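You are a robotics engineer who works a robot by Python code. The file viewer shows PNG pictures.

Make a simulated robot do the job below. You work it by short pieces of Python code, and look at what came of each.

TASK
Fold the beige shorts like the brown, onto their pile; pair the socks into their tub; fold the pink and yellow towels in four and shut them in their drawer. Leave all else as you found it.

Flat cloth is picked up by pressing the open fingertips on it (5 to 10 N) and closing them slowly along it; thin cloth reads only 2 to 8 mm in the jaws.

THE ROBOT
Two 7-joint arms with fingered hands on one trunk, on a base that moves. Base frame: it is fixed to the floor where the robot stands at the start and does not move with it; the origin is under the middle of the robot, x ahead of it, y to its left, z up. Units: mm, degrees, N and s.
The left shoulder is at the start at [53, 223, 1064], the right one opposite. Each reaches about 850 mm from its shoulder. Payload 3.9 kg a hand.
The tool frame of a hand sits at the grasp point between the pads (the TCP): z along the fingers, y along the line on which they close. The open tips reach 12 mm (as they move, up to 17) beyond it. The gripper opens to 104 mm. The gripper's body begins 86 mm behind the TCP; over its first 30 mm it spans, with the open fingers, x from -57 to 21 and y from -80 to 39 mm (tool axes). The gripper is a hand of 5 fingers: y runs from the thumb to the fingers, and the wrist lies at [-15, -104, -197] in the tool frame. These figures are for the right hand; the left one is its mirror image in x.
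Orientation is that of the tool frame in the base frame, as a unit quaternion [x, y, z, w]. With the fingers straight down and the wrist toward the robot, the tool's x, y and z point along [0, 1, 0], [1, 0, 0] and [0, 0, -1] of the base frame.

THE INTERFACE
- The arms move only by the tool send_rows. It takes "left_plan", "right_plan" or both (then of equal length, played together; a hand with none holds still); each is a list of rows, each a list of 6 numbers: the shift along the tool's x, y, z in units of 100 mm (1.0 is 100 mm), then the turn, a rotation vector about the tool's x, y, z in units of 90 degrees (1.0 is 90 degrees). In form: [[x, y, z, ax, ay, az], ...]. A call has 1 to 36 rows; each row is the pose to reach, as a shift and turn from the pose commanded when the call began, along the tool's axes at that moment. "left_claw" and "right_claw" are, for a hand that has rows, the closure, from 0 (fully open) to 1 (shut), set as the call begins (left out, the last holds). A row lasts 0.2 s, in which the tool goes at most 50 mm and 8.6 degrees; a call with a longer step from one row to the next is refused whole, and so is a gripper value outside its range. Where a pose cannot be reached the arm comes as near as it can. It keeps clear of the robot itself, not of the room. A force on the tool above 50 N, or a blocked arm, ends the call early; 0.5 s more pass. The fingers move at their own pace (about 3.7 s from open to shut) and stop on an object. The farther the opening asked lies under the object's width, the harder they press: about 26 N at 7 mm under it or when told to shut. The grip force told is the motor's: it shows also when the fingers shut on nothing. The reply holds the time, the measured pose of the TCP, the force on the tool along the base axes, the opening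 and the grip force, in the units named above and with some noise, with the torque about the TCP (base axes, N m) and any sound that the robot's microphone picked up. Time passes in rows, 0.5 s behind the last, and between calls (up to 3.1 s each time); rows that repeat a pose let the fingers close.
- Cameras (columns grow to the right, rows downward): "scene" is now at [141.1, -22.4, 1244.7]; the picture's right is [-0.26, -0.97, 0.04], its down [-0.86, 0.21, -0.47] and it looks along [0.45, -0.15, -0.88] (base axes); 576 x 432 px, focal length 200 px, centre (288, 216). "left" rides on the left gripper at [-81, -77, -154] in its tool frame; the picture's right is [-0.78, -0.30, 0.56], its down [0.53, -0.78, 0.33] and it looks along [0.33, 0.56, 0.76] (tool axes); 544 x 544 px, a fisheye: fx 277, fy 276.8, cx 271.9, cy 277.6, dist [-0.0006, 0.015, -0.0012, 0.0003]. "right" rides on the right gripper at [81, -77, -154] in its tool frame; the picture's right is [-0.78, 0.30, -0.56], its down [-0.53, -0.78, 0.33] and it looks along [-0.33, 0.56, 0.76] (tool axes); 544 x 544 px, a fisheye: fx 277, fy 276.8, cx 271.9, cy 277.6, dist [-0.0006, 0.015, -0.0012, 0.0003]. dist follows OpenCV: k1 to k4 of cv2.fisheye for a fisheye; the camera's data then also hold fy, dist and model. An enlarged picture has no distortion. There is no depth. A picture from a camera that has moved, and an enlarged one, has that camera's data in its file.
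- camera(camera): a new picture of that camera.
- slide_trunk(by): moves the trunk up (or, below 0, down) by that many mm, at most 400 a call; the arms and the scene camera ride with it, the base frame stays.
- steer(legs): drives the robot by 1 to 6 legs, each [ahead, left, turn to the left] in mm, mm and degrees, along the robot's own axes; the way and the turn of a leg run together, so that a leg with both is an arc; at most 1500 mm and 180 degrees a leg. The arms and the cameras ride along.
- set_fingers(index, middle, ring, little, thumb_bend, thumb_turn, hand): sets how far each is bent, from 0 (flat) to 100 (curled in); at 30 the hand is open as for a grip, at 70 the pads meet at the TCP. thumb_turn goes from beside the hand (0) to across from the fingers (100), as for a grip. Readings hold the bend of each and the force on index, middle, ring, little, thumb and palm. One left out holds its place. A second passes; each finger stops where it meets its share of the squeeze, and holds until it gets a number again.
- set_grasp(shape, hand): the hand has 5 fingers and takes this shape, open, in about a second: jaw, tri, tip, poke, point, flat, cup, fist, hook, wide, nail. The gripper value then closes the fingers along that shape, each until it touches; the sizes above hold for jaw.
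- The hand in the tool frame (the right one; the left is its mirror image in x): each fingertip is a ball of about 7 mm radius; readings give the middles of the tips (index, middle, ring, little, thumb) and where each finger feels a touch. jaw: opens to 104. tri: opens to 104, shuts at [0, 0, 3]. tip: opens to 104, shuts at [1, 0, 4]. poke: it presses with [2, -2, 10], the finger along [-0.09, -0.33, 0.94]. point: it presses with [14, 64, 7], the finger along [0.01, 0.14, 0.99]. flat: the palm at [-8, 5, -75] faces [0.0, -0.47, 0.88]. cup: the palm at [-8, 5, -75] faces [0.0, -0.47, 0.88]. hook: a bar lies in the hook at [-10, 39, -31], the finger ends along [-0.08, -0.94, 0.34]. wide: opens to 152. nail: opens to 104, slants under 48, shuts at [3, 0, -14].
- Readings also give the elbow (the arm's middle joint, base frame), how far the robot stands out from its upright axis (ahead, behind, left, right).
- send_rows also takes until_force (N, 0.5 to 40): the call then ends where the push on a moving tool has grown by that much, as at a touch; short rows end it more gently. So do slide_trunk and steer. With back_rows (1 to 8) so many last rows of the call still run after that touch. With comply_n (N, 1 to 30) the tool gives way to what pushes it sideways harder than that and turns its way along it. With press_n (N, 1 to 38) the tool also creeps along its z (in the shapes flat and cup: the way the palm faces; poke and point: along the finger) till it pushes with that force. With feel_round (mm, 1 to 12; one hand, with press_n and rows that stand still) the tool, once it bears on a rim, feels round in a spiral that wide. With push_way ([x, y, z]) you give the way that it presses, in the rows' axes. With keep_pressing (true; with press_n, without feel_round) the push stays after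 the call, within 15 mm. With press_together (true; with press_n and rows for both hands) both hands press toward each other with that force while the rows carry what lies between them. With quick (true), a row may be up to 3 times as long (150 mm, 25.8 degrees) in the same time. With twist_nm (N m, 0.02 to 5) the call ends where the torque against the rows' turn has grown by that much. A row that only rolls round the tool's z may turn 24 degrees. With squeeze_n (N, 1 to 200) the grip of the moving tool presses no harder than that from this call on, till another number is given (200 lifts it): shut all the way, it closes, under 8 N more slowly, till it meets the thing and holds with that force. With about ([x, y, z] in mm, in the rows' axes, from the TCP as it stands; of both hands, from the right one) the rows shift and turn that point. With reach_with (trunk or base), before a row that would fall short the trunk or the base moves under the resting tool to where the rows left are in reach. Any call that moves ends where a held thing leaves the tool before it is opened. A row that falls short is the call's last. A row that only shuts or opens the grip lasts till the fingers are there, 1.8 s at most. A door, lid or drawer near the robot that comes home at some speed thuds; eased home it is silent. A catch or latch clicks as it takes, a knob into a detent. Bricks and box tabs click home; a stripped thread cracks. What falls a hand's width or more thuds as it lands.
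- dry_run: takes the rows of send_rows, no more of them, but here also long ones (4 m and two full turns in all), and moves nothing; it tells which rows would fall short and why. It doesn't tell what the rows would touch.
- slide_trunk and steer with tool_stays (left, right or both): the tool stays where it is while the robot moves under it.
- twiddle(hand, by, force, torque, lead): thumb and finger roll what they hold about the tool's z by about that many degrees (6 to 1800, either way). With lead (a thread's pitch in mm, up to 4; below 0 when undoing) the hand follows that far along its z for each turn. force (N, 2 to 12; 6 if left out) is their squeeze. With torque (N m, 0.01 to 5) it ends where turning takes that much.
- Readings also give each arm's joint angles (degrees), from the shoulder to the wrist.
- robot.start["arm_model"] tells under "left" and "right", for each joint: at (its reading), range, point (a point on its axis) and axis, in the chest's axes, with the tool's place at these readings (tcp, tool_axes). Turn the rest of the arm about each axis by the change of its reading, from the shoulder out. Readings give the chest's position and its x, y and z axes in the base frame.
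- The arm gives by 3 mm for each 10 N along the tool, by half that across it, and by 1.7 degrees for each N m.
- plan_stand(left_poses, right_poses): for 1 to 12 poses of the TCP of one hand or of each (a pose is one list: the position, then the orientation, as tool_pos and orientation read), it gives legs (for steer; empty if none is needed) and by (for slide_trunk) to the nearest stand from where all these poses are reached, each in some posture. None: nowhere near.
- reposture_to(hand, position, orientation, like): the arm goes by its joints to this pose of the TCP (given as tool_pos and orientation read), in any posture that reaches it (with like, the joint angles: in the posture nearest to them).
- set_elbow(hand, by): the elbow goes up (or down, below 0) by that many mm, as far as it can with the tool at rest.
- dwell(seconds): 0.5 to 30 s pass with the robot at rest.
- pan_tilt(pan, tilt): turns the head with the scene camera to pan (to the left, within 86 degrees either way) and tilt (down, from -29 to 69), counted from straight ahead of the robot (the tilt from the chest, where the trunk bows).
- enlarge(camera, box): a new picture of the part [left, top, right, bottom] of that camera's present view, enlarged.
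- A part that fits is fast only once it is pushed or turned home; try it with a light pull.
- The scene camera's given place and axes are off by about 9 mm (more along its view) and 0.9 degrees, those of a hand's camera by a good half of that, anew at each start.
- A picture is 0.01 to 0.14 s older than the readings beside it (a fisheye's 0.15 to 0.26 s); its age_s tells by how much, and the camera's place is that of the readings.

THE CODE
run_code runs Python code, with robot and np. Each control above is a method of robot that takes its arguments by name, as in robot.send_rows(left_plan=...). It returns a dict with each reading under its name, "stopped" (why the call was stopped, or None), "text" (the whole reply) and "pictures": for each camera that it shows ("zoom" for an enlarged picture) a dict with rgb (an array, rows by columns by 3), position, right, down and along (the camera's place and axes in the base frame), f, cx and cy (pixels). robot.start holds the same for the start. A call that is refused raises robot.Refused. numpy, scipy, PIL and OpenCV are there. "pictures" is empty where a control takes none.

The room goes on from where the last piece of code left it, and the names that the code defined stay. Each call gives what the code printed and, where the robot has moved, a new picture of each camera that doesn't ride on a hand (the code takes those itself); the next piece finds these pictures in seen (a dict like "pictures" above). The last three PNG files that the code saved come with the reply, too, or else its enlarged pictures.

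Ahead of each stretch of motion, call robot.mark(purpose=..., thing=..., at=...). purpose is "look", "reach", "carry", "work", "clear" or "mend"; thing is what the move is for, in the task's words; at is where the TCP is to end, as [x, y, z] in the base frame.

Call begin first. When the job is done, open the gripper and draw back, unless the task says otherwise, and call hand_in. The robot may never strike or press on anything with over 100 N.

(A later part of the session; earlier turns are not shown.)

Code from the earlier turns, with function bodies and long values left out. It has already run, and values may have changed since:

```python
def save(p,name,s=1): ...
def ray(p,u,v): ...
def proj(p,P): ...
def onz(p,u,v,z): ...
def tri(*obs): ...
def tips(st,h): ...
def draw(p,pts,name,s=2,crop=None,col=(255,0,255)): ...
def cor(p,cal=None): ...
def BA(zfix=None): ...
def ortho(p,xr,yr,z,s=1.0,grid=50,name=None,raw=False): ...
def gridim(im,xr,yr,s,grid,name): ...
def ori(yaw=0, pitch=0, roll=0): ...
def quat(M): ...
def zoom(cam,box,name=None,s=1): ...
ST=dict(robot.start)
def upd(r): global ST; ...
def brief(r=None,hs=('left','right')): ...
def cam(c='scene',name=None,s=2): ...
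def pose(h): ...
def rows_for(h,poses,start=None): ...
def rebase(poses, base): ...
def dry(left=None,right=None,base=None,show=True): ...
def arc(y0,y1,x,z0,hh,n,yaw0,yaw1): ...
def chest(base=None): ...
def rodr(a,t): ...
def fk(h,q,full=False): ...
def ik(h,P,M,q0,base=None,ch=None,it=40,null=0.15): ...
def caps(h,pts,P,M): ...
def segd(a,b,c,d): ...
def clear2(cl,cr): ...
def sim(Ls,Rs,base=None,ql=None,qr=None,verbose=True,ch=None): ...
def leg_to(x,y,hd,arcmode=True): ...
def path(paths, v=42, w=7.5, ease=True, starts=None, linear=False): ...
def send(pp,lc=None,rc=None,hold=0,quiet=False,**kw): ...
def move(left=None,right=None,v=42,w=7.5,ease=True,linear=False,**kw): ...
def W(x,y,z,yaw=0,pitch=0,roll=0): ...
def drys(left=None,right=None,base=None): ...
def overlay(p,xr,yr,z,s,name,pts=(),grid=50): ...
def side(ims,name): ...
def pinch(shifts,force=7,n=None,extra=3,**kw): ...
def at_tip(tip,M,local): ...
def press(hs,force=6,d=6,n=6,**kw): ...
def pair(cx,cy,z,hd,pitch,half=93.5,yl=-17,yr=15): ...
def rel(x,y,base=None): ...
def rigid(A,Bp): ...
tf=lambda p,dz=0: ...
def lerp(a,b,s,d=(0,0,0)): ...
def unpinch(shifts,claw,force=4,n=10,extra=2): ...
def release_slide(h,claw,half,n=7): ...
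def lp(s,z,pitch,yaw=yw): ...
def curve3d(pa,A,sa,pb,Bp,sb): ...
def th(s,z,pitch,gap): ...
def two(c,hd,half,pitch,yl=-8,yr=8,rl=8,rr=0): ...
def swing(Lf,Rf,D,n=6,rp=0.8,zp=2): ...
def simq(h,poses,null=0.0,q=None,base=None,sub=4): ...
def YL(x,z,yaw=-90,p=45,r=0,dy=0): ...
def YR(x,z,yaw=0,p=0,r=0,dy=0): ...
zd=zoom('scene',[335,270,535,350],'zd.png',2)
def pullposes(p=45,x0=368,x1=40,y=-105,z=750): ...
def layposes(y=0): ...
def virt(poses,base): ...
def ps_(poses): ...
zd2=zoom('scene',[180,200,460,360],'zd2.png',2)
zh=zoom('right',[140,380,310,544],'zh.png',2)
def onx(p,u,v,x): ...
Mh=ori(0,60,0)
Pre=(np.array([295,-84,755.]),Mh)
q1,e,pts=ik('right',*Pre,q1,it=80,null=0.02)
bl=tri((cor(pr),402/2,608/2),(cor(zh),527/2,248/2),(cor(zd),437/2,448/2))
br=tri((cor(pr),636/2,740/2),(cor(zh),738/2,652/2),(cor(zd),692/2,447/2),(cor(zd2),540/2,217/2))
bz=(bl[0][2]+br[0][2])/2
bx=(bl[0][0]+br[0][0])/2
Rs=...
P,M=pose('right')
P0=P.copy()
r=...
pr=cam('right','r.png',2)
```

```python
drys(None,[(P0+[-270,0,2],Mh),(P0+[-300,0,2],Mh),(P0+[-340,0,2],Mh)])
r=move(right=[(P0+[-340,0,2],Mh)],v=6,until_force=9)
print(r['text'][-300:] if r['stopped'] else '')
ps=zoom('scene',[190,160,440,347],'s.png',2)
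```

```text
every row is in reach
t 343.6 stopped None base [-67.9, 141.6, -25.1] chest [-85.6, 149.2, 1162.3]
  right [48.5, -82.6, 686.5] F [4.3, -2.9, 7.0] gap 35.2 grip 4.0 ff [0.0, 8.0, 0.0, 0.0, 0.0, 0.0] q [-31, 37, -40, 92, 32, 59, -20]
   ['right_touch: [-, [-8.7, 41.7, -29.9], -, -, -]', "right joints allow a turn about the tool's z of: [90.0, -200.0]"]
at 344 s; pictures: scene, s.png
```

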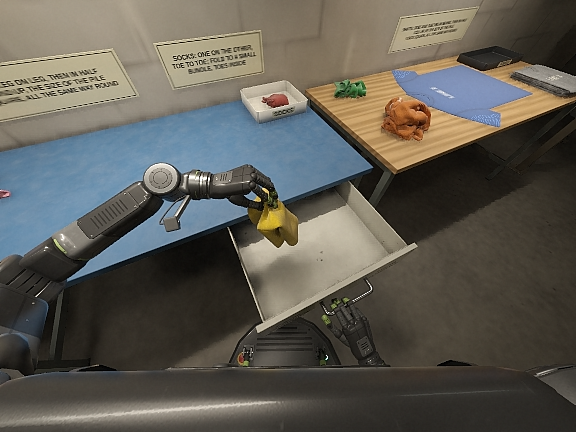

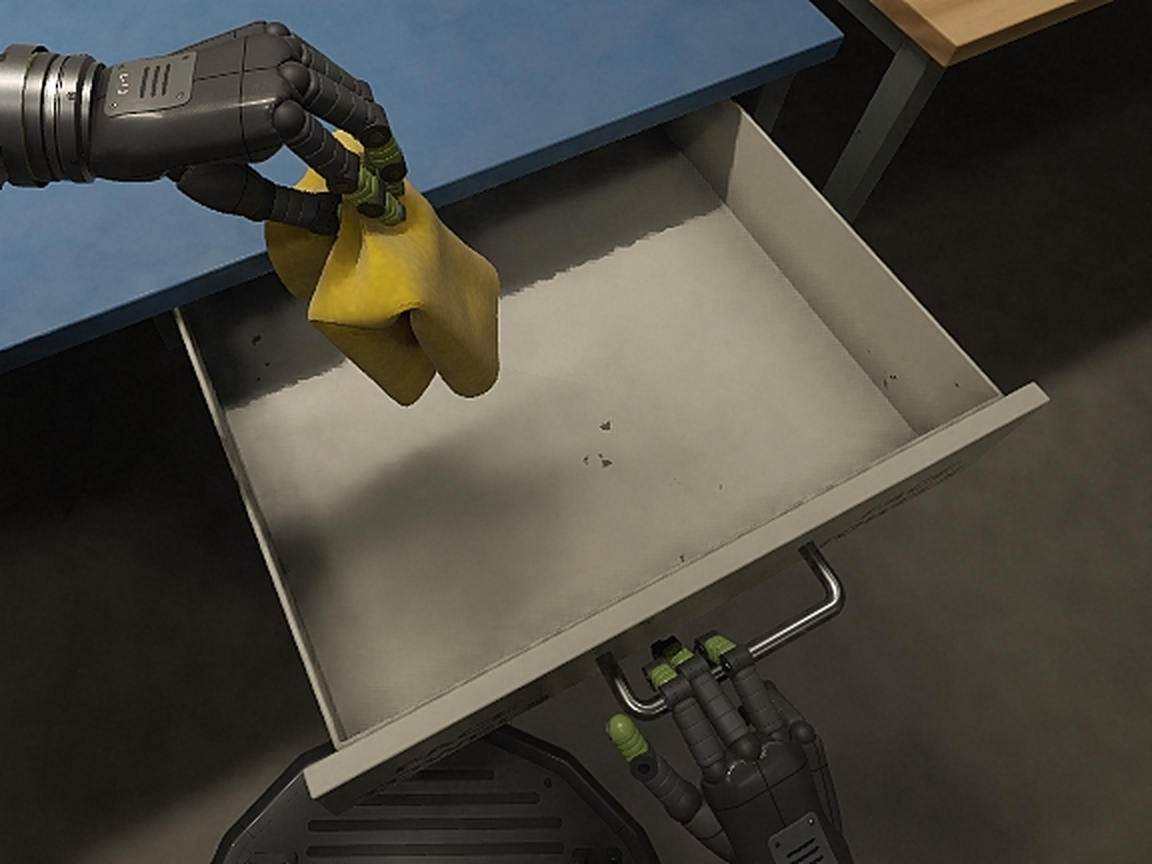

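```python
print('front top corners',[onz(cor(ps),u/2,v/2,784).round() for u,v in[(303,772),(313,797),(1033,383),(1049,398)]])
def ony(p,u,v,y):
    o,d=ray(cor(p),u,v); return (o+d*(y-o[1])/d[1]).round(1)
for z in(765,772,780): print(z,'walls',[onz(cor(ps),u/2,v/2,z).round() for u,v in[(178,312),(338,742),(735,102),(1001,395)]])
for z in(660,670,680): print(z,'floor right',[onz(cor(ps),u/2,v/2,z).round() for u,v in[(722,203),(915,432)]])
```

```text
front top corners [array([ 92., 142., 784.]), array([ 79., 142., 784.]), array([  95., -399.,  784.]), array([  81., -400.,  784.])]
765 walls [array([420., 121., 765.]), array([101., 120., 765.]), array([ 420., -387.,  765.]), array([ 100., -387.,  765.])]
772 walls [array([416., 121., 772.]), array([100., 120., 772.]), array([ 415., -381.,  772.]), array([  99., -382.,  772.])]
780 walls [array([410., 120., 780.]), array([ 98., 120., 780.]), array([ 409., -375.,  780.]), array([  98., -375.,  780.])]
660 floor right [array([ 387., -382.,  660.]), array([ 122., -385.,  660.])]
670 floor right [array([ 382., -375.,  670.]), array([ 120., -378.,  670.])]
680 floor right [array([ 376., -368.,  680.]), array([ 119., -371.,  680.])]
at 344 s; pictures: none, as the robot has not moved
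```

```python
PL,ML=pose('left'); PR,MR=pose('right')
Ls=[W(380,-10,985,-85,30),W(500,-10,990,-45,22),W(590,0,985,-15,28),W(620,0,975,0,38)]
simq('left',Ls,0.0); simq('left',Ls,0.08); 
Ld=[W(580,0,935,0,42),W(520,0,885,0,45),W(470,0,850,0,45),W(430,0,846,0,45),W(330,0,760,0,32),W(280,0,705,0,28)]
q,_,_=ik('left',*Ls[-1],[50,10,-30,70,-40,-60,60],it=80); print(q.round())
simq('left',[Ls[-1]]+Ld,0.05,q=q,base=tuple(ST['robot x, y, heading']))
drys(Ls+Ld,None)
```

```text
l 0 [70, 53, -73, 115, 78, -28, -1] [330, 478, 1083]
l 0 [70, 41, -66, 107, 35, -59, 48] [350, 415, 1070]
l 0 [69, 30, -66, 93, 11, -75, 68] [354, 353, 1052]
l 0 [68, 22, -70, 83, -8, -83, 81] [348, 309, 1038]
l 0 [59, 50, -58, 115, 77, -36, -5] [320, 471, 1043]
l 0 [62, 38, -55, 107, 34, -63, 41] [340, 403, 1034]
l 0 [62, 26, -55, 93, 6, -76, 60] [340, 341, 1018]
l 0 [59, 17, -54, 83, -18, -80, 70] [323, 294, 992]
[ 49.   8. -36.  83. -30. -74.  57.]
l 0 [49, 8, -37, 83, -30, -75, 57] [284, 262, 949]
l 0 [41, 9, -40, 88, -39, -74, 63] [254, 277, 915]
l 0 [30, 7, -44, 93, -51, -75, 70] [206, 292, 878]
l 0 [22, 5, -46, 95, -59, -76, 73] [164, 298, 857]
l 0 [17, 3, -47, 99, -65, -77, 71] [132, 299, 847]
l 0 [5, -1, -50, 99, -65, -80, 74] [58, 305, 834]
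l 0 [0, -3, -52, 93, -68, -79, 82] [27, 310, 834]
every row is in reach
at 344 s; pictures: scene
```

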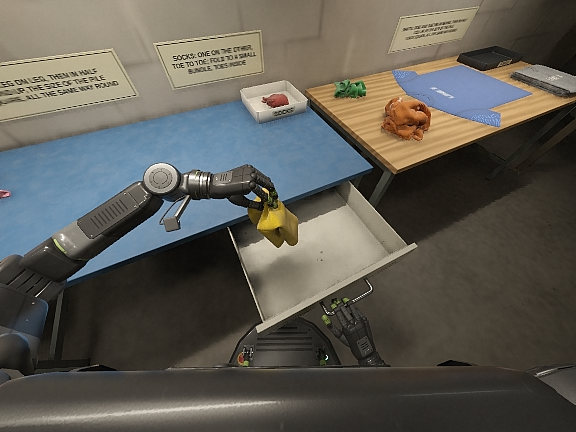

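```python
Ls=[W(380,-10,985,-85,30),W(510,-10,990,-45,22),W(630,0,985,-15,28),W(690,0,960,0,38)]
Rs=[(PR+[-1,0,45],MR),(PR+[-20,-15,85],ori(-3,55)),W(40,-150,830,-10,45),W(70,-210,880,-15,35)]
simq('right',Rs,0.05); drys(Ls,Rs)
robot.mark(purpose='carry',thing='yellow towel',at=Ls[-1][0].round().tolist())
r=move(left=Ls,right=Rs,v=36,w=7)
ps=zoom('scene',[170,100,330,220],'s.png',2); pl=cam('left','l.png',2)
```

```text
r 0 [-34, 43, -41, 103, 39, 56, -27] [-360, -205, 954]
r 0 [-41, 53, -40, 116, 52, 55, -39] [-373, -240, 1000]
r 0 [-44, 70, -38, 136, 84, 58, -59] [-345, -310, 1066]
r 66 [-26, 94, -44, 143, 117, 65, -61] [-268, -373, 1165]
right hand would fall short: row 4 (row 4: joint 4 at its end (1 is at the shoulder); short by 38.0 mm and 5.0 degrees; the last pose is in reach with the trunk moved by 50.0 mm; with reach_with the robot looks for a place from which the rows are in reach)
t 348.4 stopped None base [-67.9, 141.6, -25.1] chest [-85.4, 148.0, 1161.8]
  left [683.9, -0.7, 964.0] F [-0.3, 0.6, -0.4] gap 0.0 grip 26.0 ff [0.0, 0.0, 0.0, 0.1, 0.0, 0.1] q [69, 19, -65, 67, -7, -68, 77]
  right [52.8, -178.8, 852.9] F [0.1, 0.0, 0.2] gap 35.2 grip 0.0 ff [0.0, 0.1, 0.1, 0.1, 0.0, 0.0] q [-64, 39, 4, 144, 101, 17, -78]
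   ['right hand out of reach, approached as far as the arm can: row 18 (row 18: joint 4 at its end (1 is at the shoulder); short by 30.0 mm and 4.0 degrees)', "left joints allow a turn about the tool's z of: [70.0, -60.0]", "right joints allow a turn about the tool's z of: [0.0, -20.0]"]
   off left [-6.1 -0.7  4. ]
   off right [-17.2  31.2 -27.1]
at 349 s; pictures: scene, s.png, l.png
```

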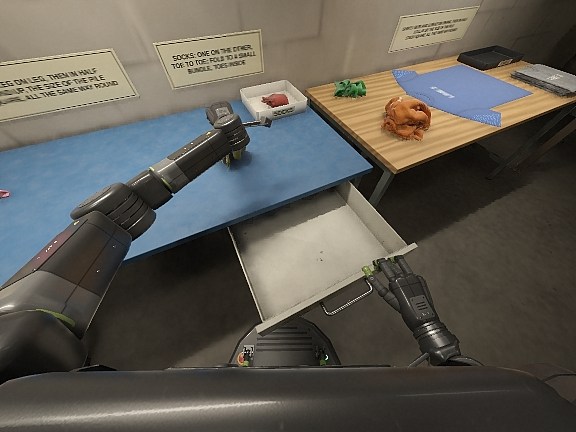

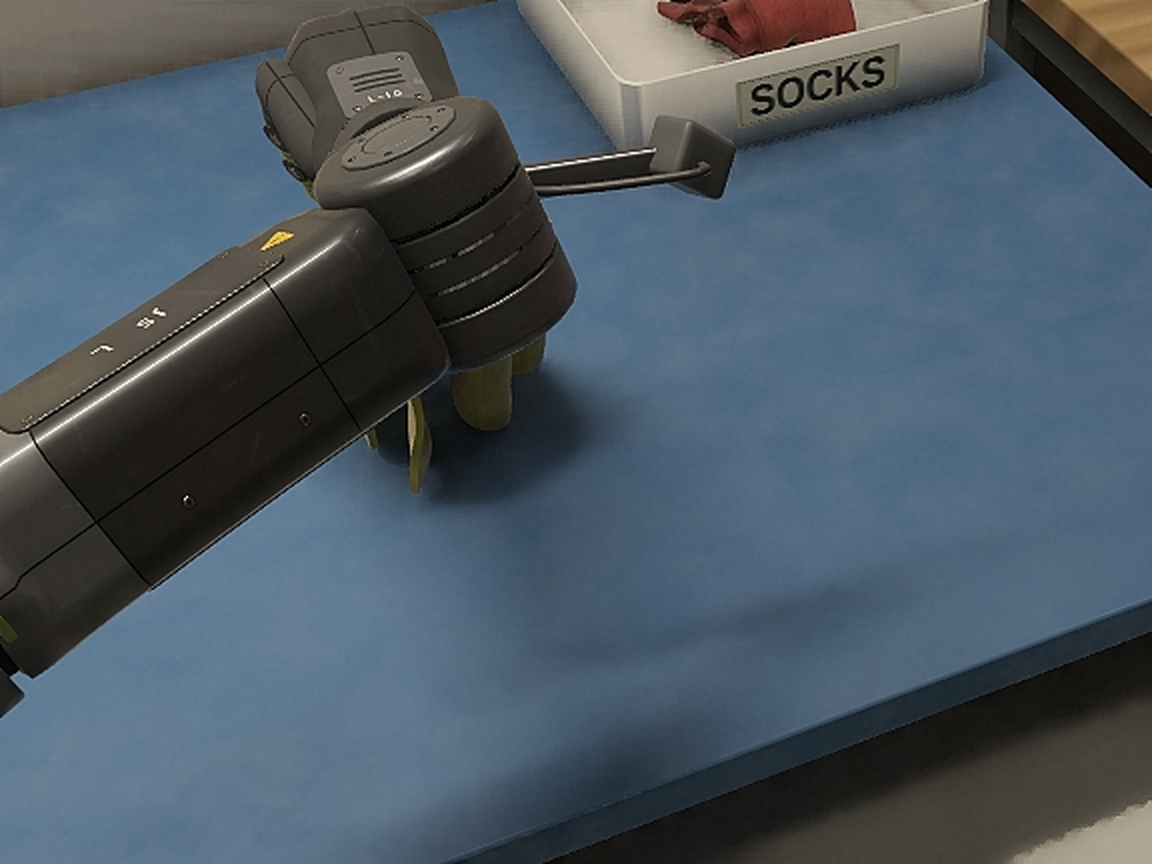

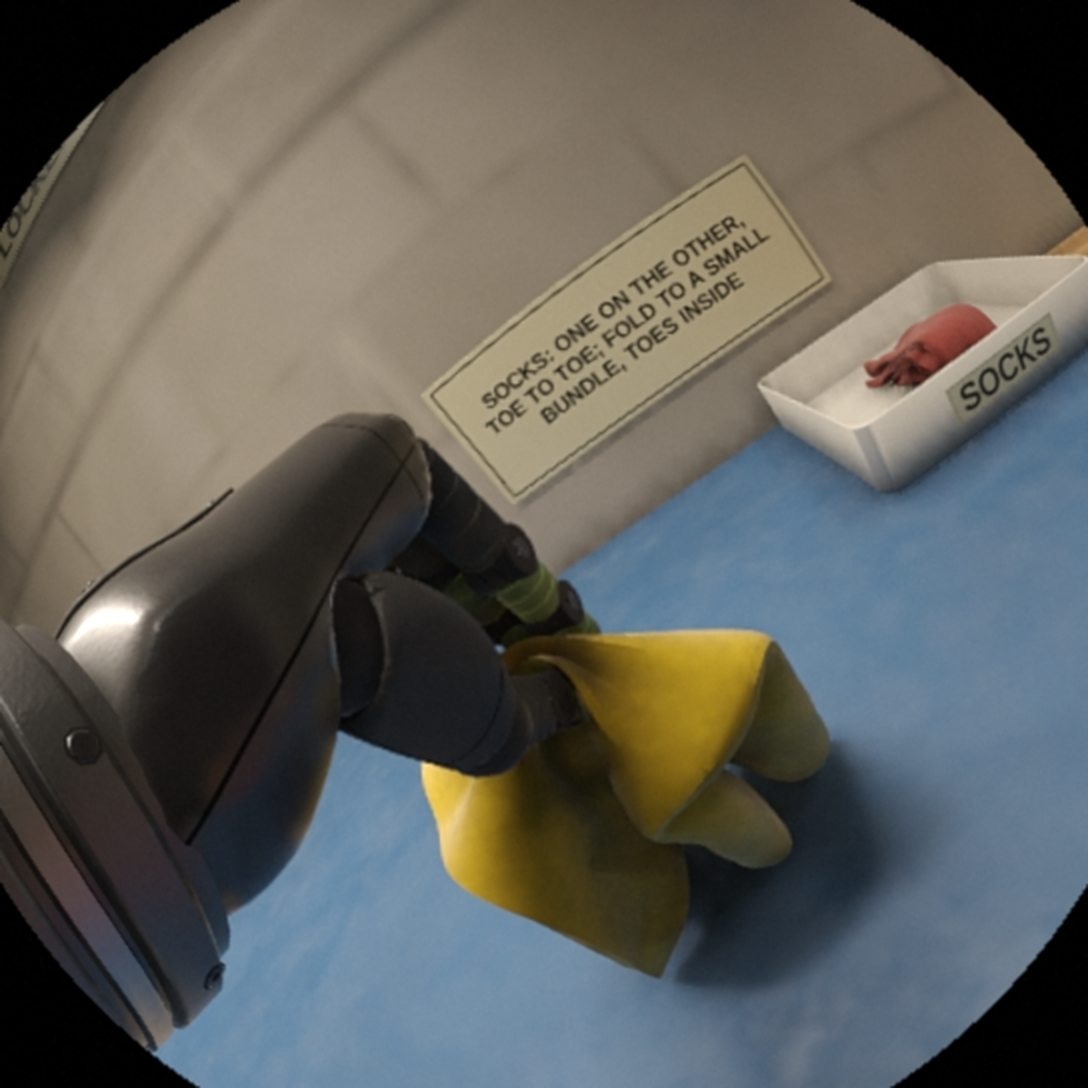

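```python
Ls=[W(640,-8,935,0,42),W(570,-20,900,0,45),W(515,-22,865,0,45),W(470,-20,846,0,46),W(440,-15,844,0,46)]
drys(Ls,None)
robot.mark(purpose='work',thing='yellow towel: second fold',at=Ls[-1][0].round().tolist())
r=move(left=Ls,v=20,w=7)
ps=zoom('scene',[200,130,320,220],'s.png',2); pl=cam('left','l.png',2); pr=zoom('right',[130,200,290,360],'r.png',2)
```

```text
every row is in reach
t 354.0 stopped None base [-67.9, 141.6, -25.1] chest [-87.5, 148.4, 1163.2]
  left [439.2, -15.3, 850.3] F [2.4, 0.2, 9.2] gap 0.0 grip 25.9 ff [0.1, 0.0, 0.1, 0.0, 0.0, 0.0] q [46, 15, -81, 95, -38, -102, 92]
   ["left joints allow a turn about the tool's z of: [310.0, -70.0]"]
   off left [-0.8 -0.3  6.3]
at 354 s; pictures: scene, s.png, l.png, r.png
```

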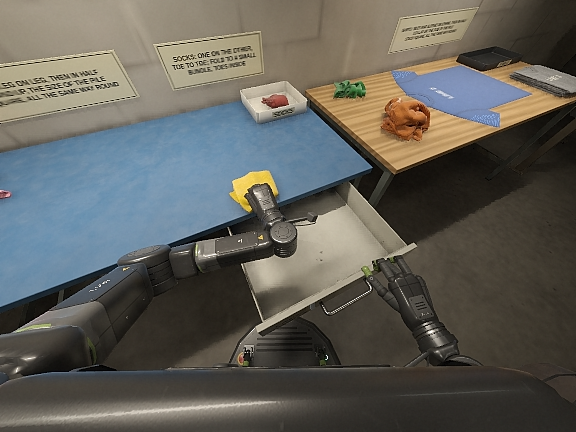

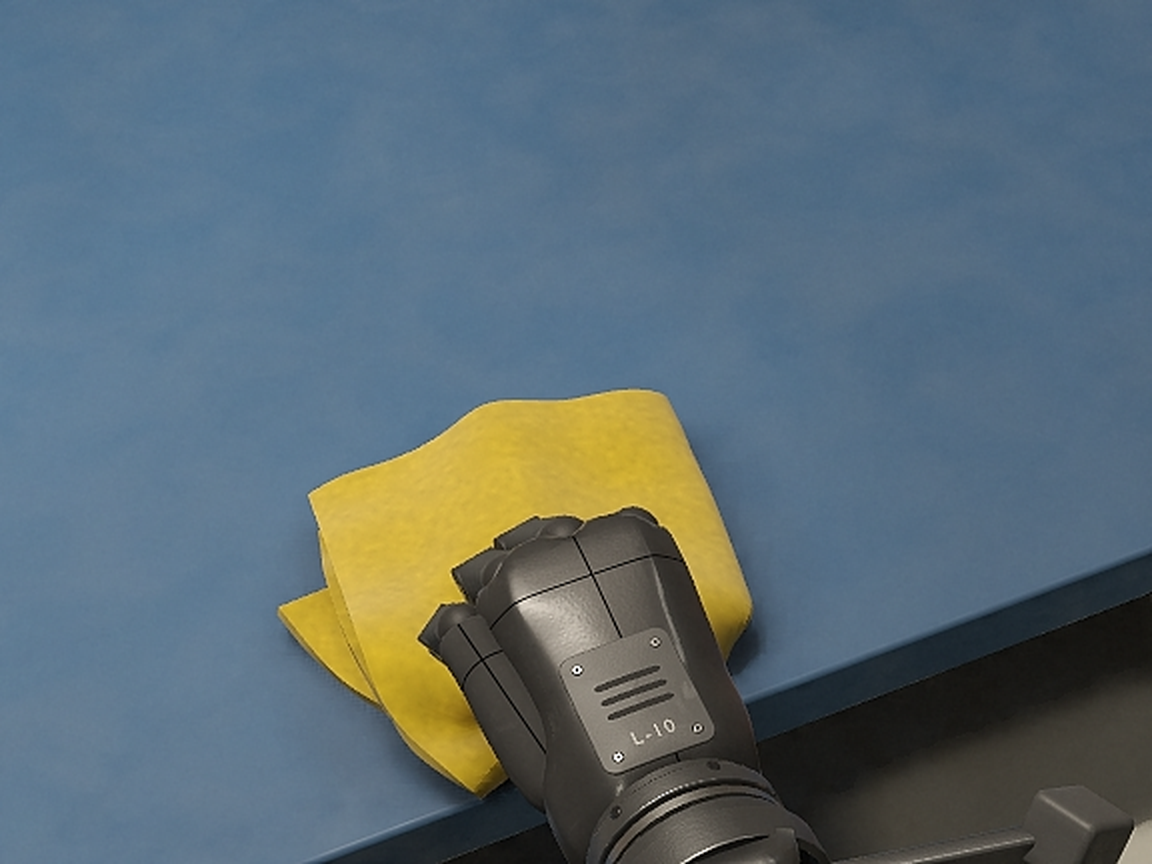

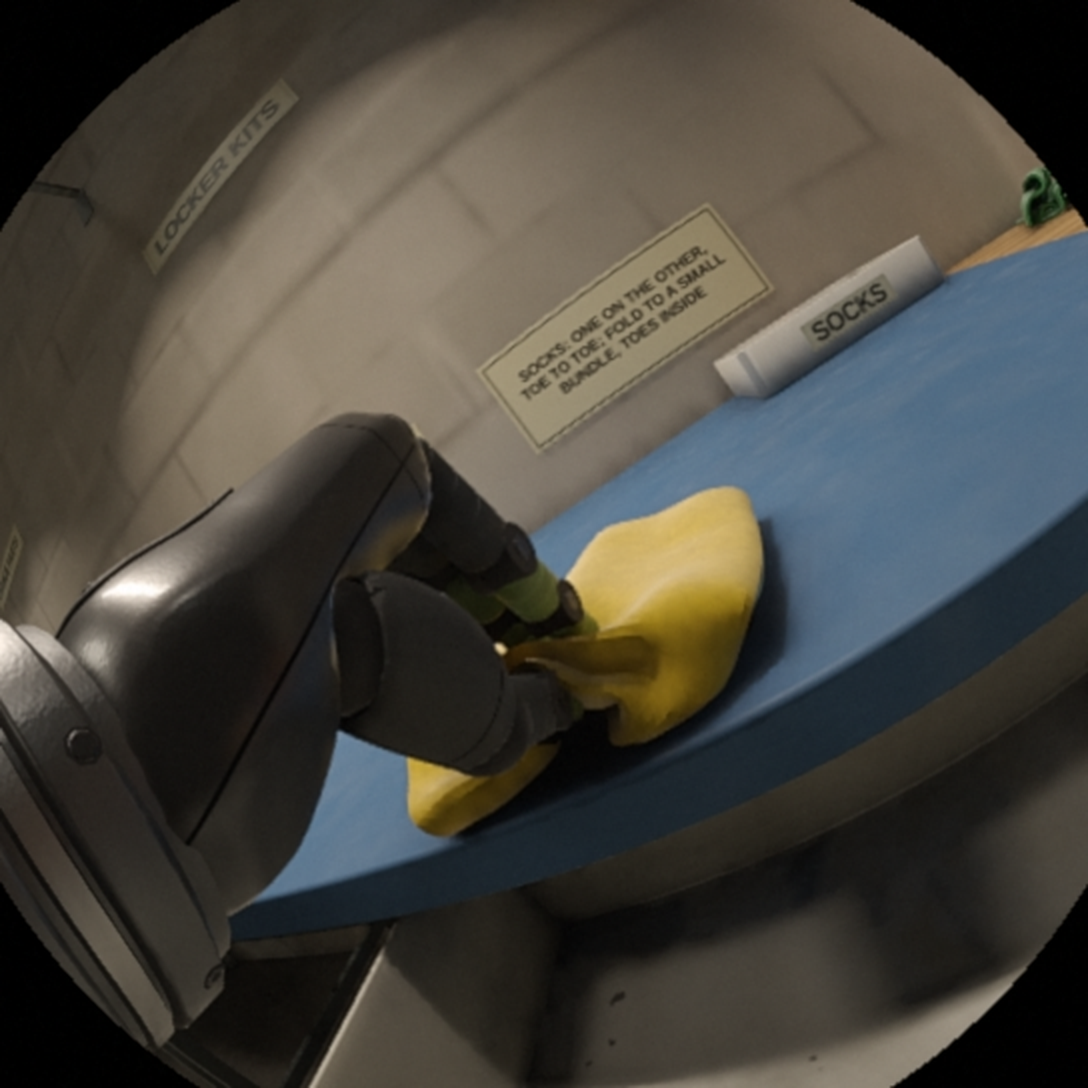

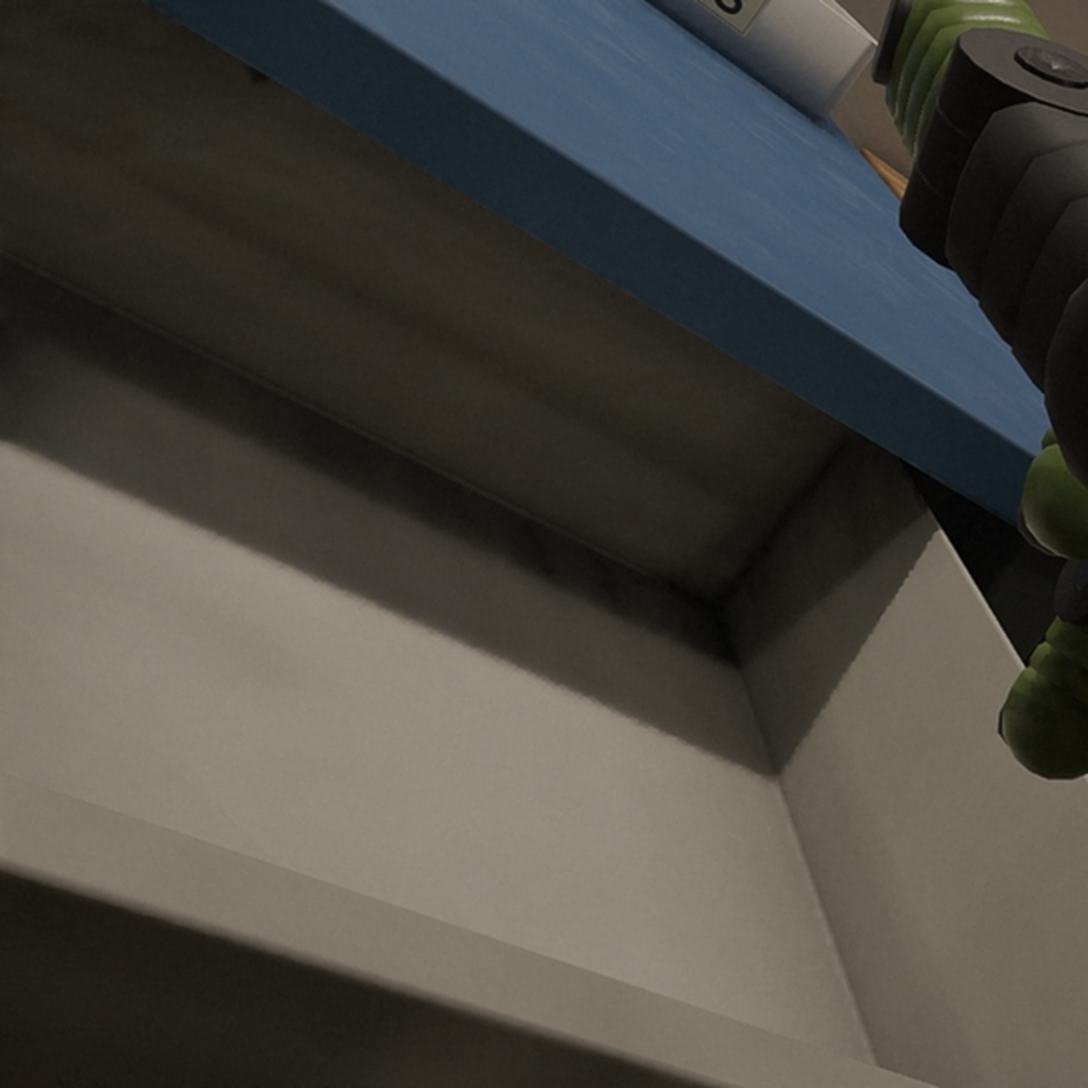

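```python
Ls=[W(380,-12,862,0,42),W(300,0,870,0,30),W(285,10,880,0,15),W(370,20,872,0,0),W(440,25,858,0,-12),W(482,25,852,0,-18)]
simq('left',Ls,0.03); drys(Ls,None)
```

```text
l 0 [35, 11, -72, 104, -47, -104, 80] [222, 298, 889]
l 0 [21, 2, -64, 116, -53, -108, 64] [142, 284, 853]
l 0 [14, -7, -50, 121, -49, -109, 49] [91, 253, 848]
l 0 [24, -10, -27, 112, -30, -109, 38] [135, 221, 868]
l 0 [36, -7, -15, 95, -15, -109, 35] [198, 212, 900]
l 0 [44, -3, -13, 81, -6, -107, 36] [241, 215, 930]
every row is in reach
at 354 s; pictures: scene
```

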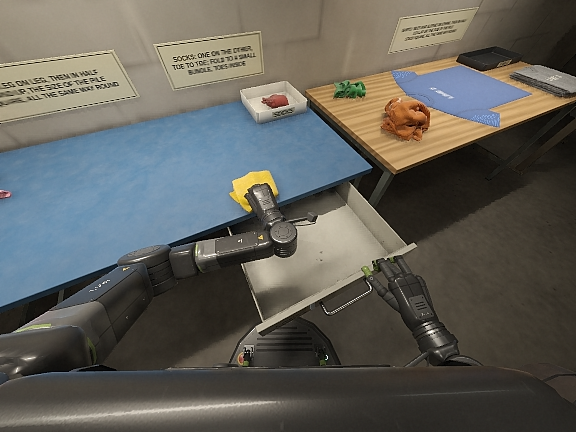

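```python
Ls=[W(425,5,855,-25,28),W(418,45,855,-65,18),W(428,90,854,-110,10),W(455,125,853,-150,5),W(485,135,852,-180,3)]
simq('left',Ls,0.0); simq('left',Ls,0.05); drys(Ls,None)
im=overlay(ps,(380,600),(-130,130),832,4,'o.png')
```

```text
l 0 [49, 34, -76, 115, -10, -79, 80] [303, 397, 972]
l 0 [69, 55, -90, 113, 34, -29, 44] [321, 488, 1080]
l 0 [81, 51, -97, 88, 129, -48, -71] [341, 464, 1116]
l 0 [83, 37, -96, 61, 130, -86, -107] [363, 385, 1114]
l 0 [84, 22, -100, 38, 122, -107, -138] [365, 299, 1114]
l 0 [39, 31, -64, 115, -14, -77, 71] [272, 396, 935]
l 0 [54, 54, -71, 113, 41, -35, 30] [302, 492, 1037]
l 0 [64, 50, -72, 88, 113, -58, -63] [325, 467, 1061]
l 0 [69, 35, -67, 61, 110, -97, -101] [350, 383, 1057]
l 1 [76, 22, -74, 38, 100, -114, -135] [358, 300, 1080]
left hand would fall short: row 5 (row 5: the arm would meet the robot's body; short by 10.0 mm and 106.0 degrees; another posture of the arm reaches the last pose; with reach_with the robot looks for a place from which the rows are in reach)
at 354 s; pictures: scene, o.png
```

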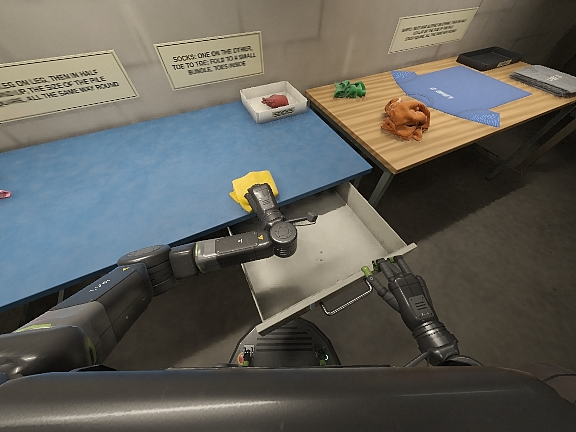

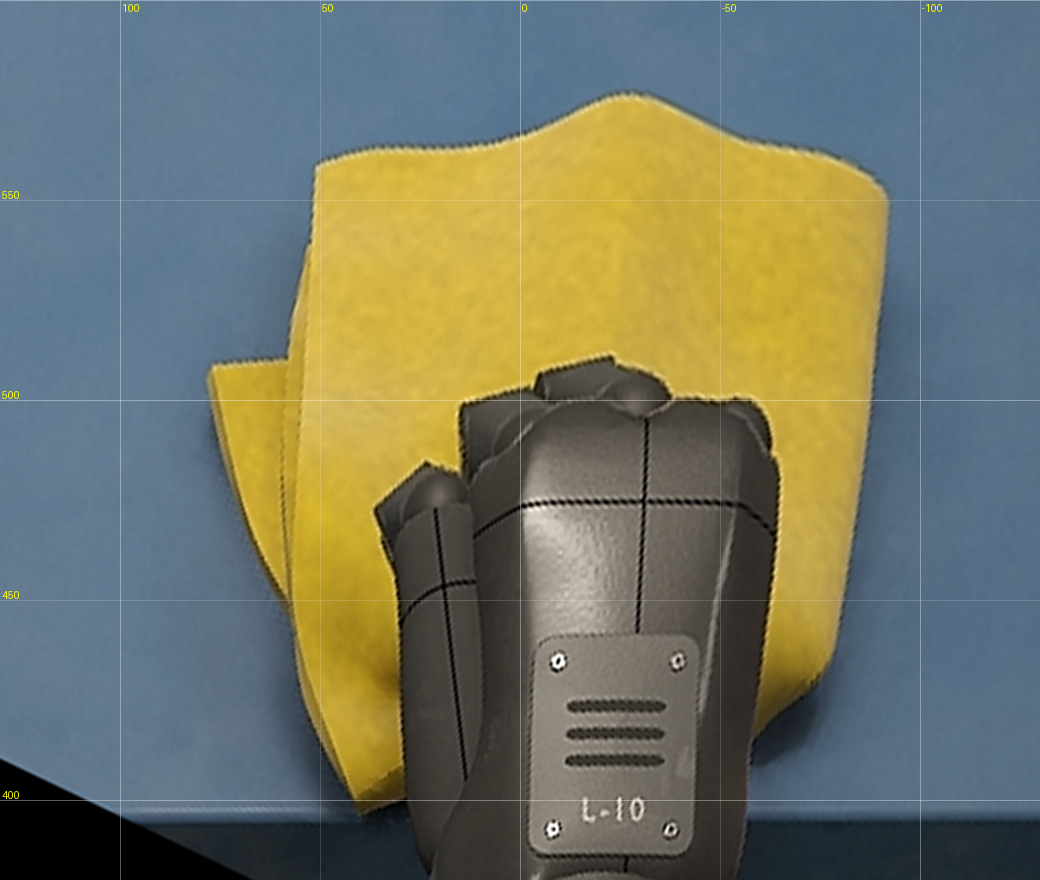

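```python
Ls=[W(425,5,855,-25,28),W(420,45,855,-65,16),W(428,90,854,-110,10),W(452,122,853,-148,8),W(478,132,852,-176,8)]
simq('left',Ls,0.02)
pp=path({'left':Ls},v=20,w=7.5); print(len(pp['left']))
drys(pp['left'],None)
```

```text
l 0 [45, 33, -71, 115, -12, -78, 76] [290, 398, 956]
l 0 [63, 54, -81, 112, 41, -34, 34] [316, 487, 1061]
l 0 [71, 51, -82, 88, 119, -53, -66] [333, 468, 1084]
l 0 [73, 37, -76, 60, 120, -93, -102] [354, 387, 1073]
l 4 [78, 19, -80, 31, 109, -114, -135] [358, 287, 1086]
26
every row is in reach
at 354 s; pictures: scene
```

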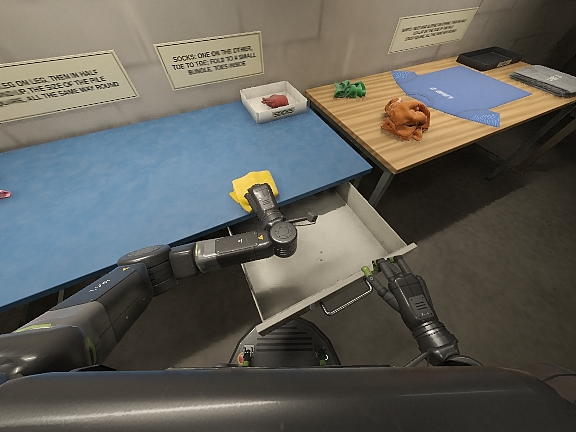

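```python
robot.mark(purpose='mend',thing='yellow towel: turn its open ends to the table edge',at=Ls[-1][0].round().tolist())
r=send(pp)
ps=zoom('scene',[150,150,290,255],'s.png',2); pl=cam('left','l.png',2); pr=cam('right','r.png',2)
```

```text
t 359.8 stopped None base [-67.9, 141.6, -25.1] chest [-87.1, 148.2, 1162.6]
  left [476.5, 131.9, 850.5] F [-3.0, -0.7, 9.4] gap 0.0 grip 26.3 ff [0.0, 0.1, 0.0, 0.0, 0.1, 0.1] q [82, 19, -98, 30, 125, -111, -138]
   ["left joints allow a turn about the tool's z of: [30.0, -110.0]"]
at 360 s; pictures: scene, s.png, l.png, r.png
```

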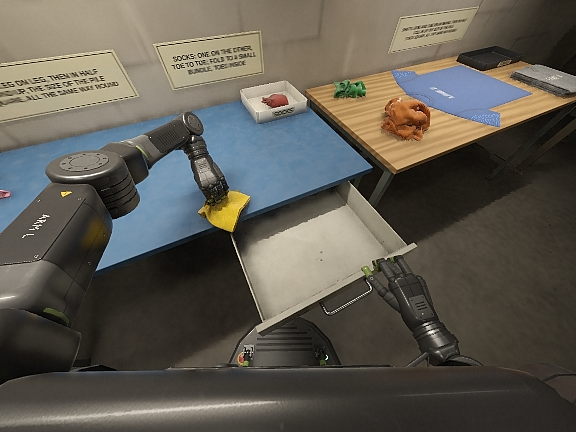

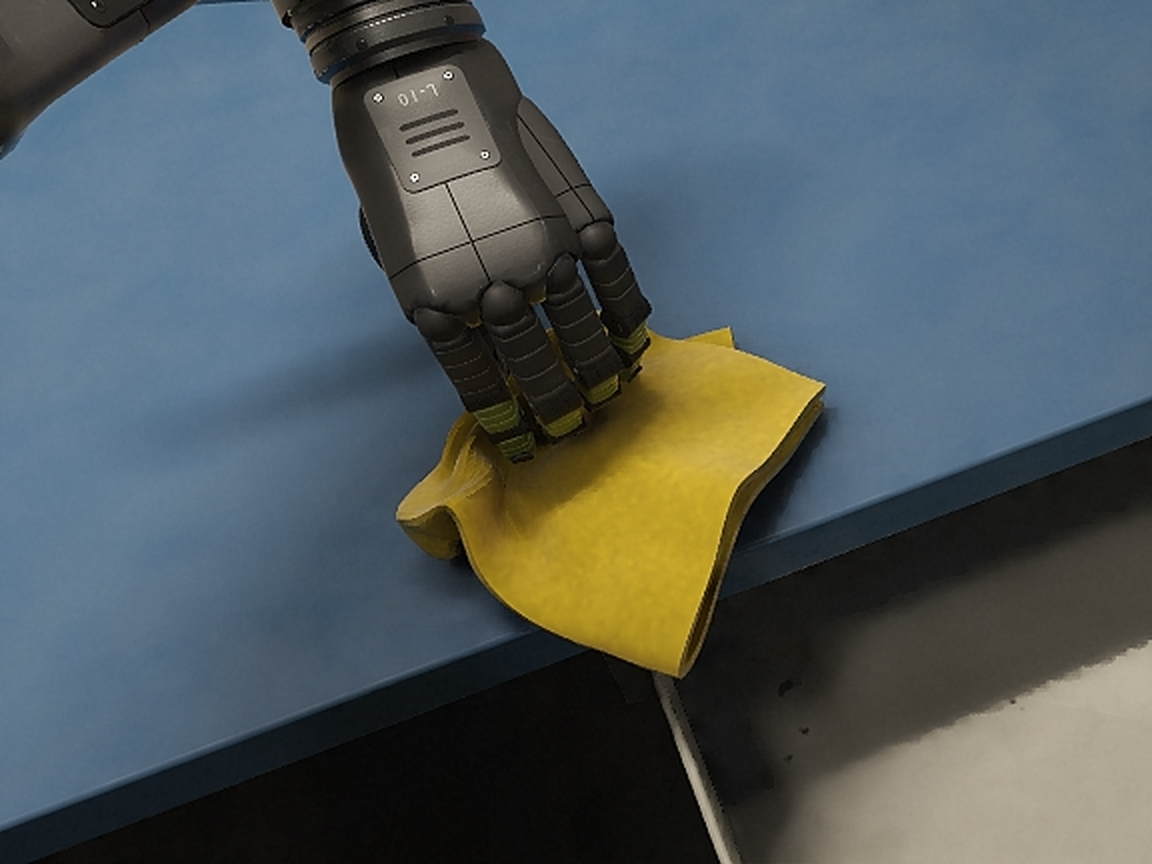

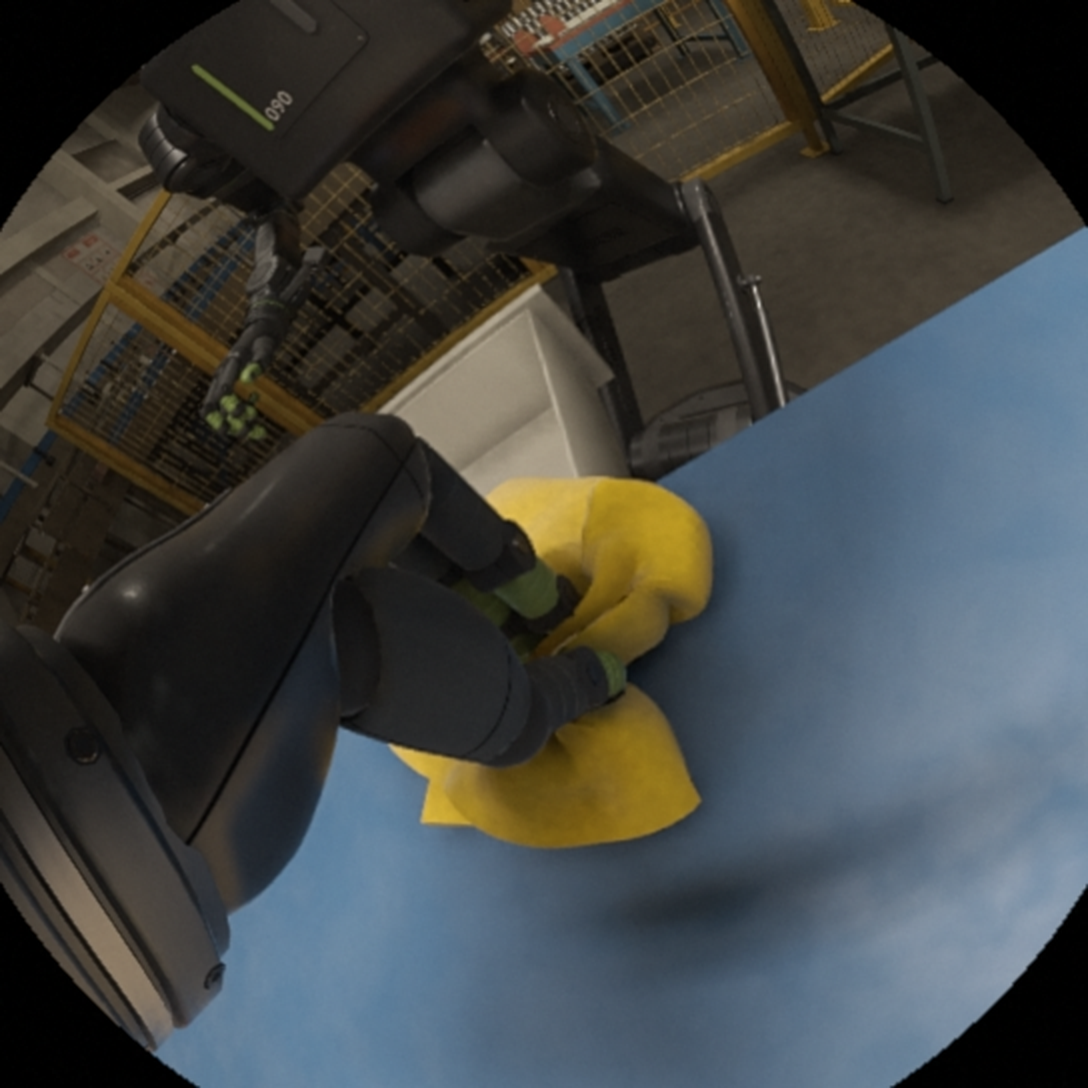

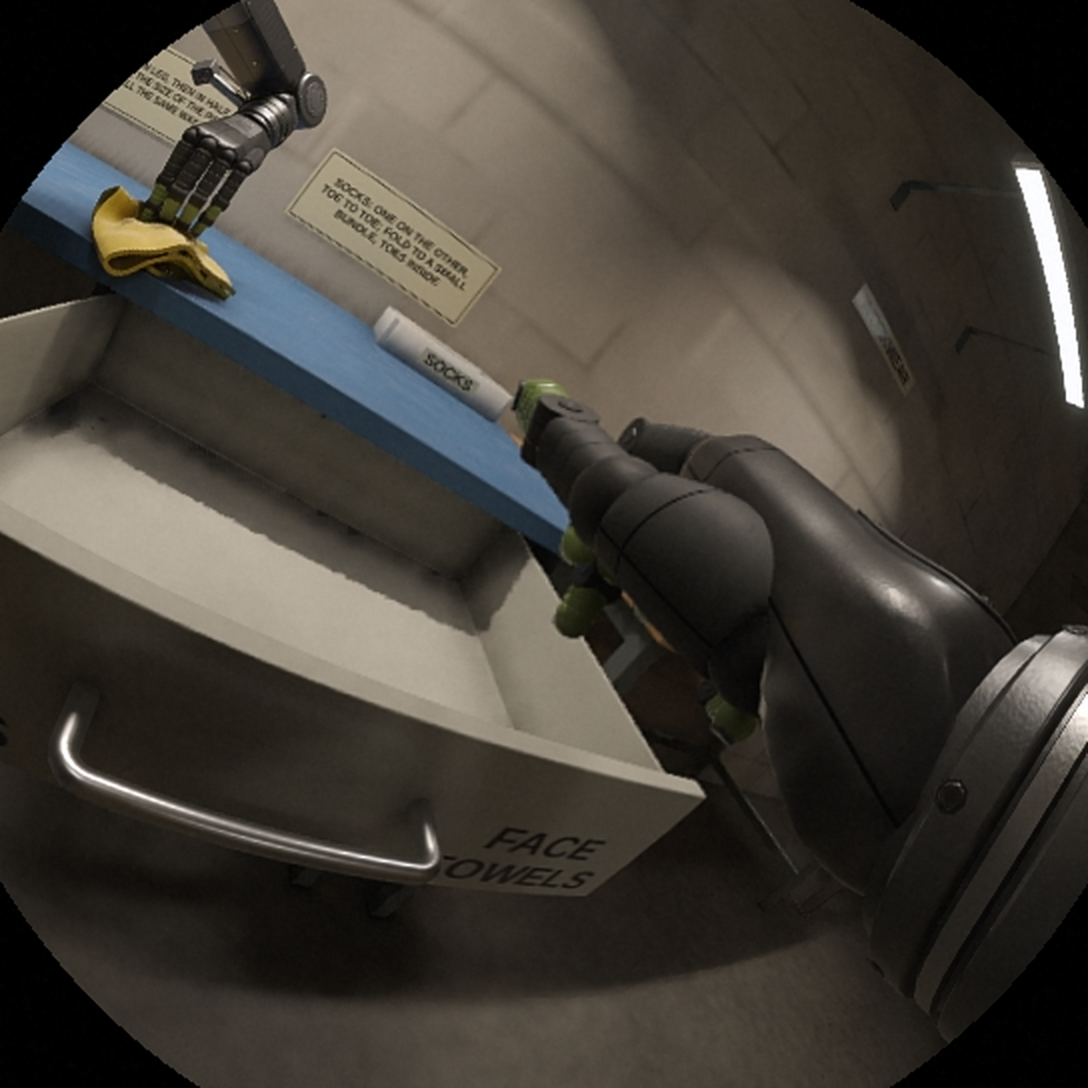

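```python
zr1=zoom('right',[35,80,125,170],'zr1.png',2)
im=overlay(ps,(340,600),(-30,230),835,4,'o.png')
zl=zoom('left',[180,220,380,440],'zl.png',2)
```

```text
at 360 s; pictures: zr1.png, o.png, zl.png
```

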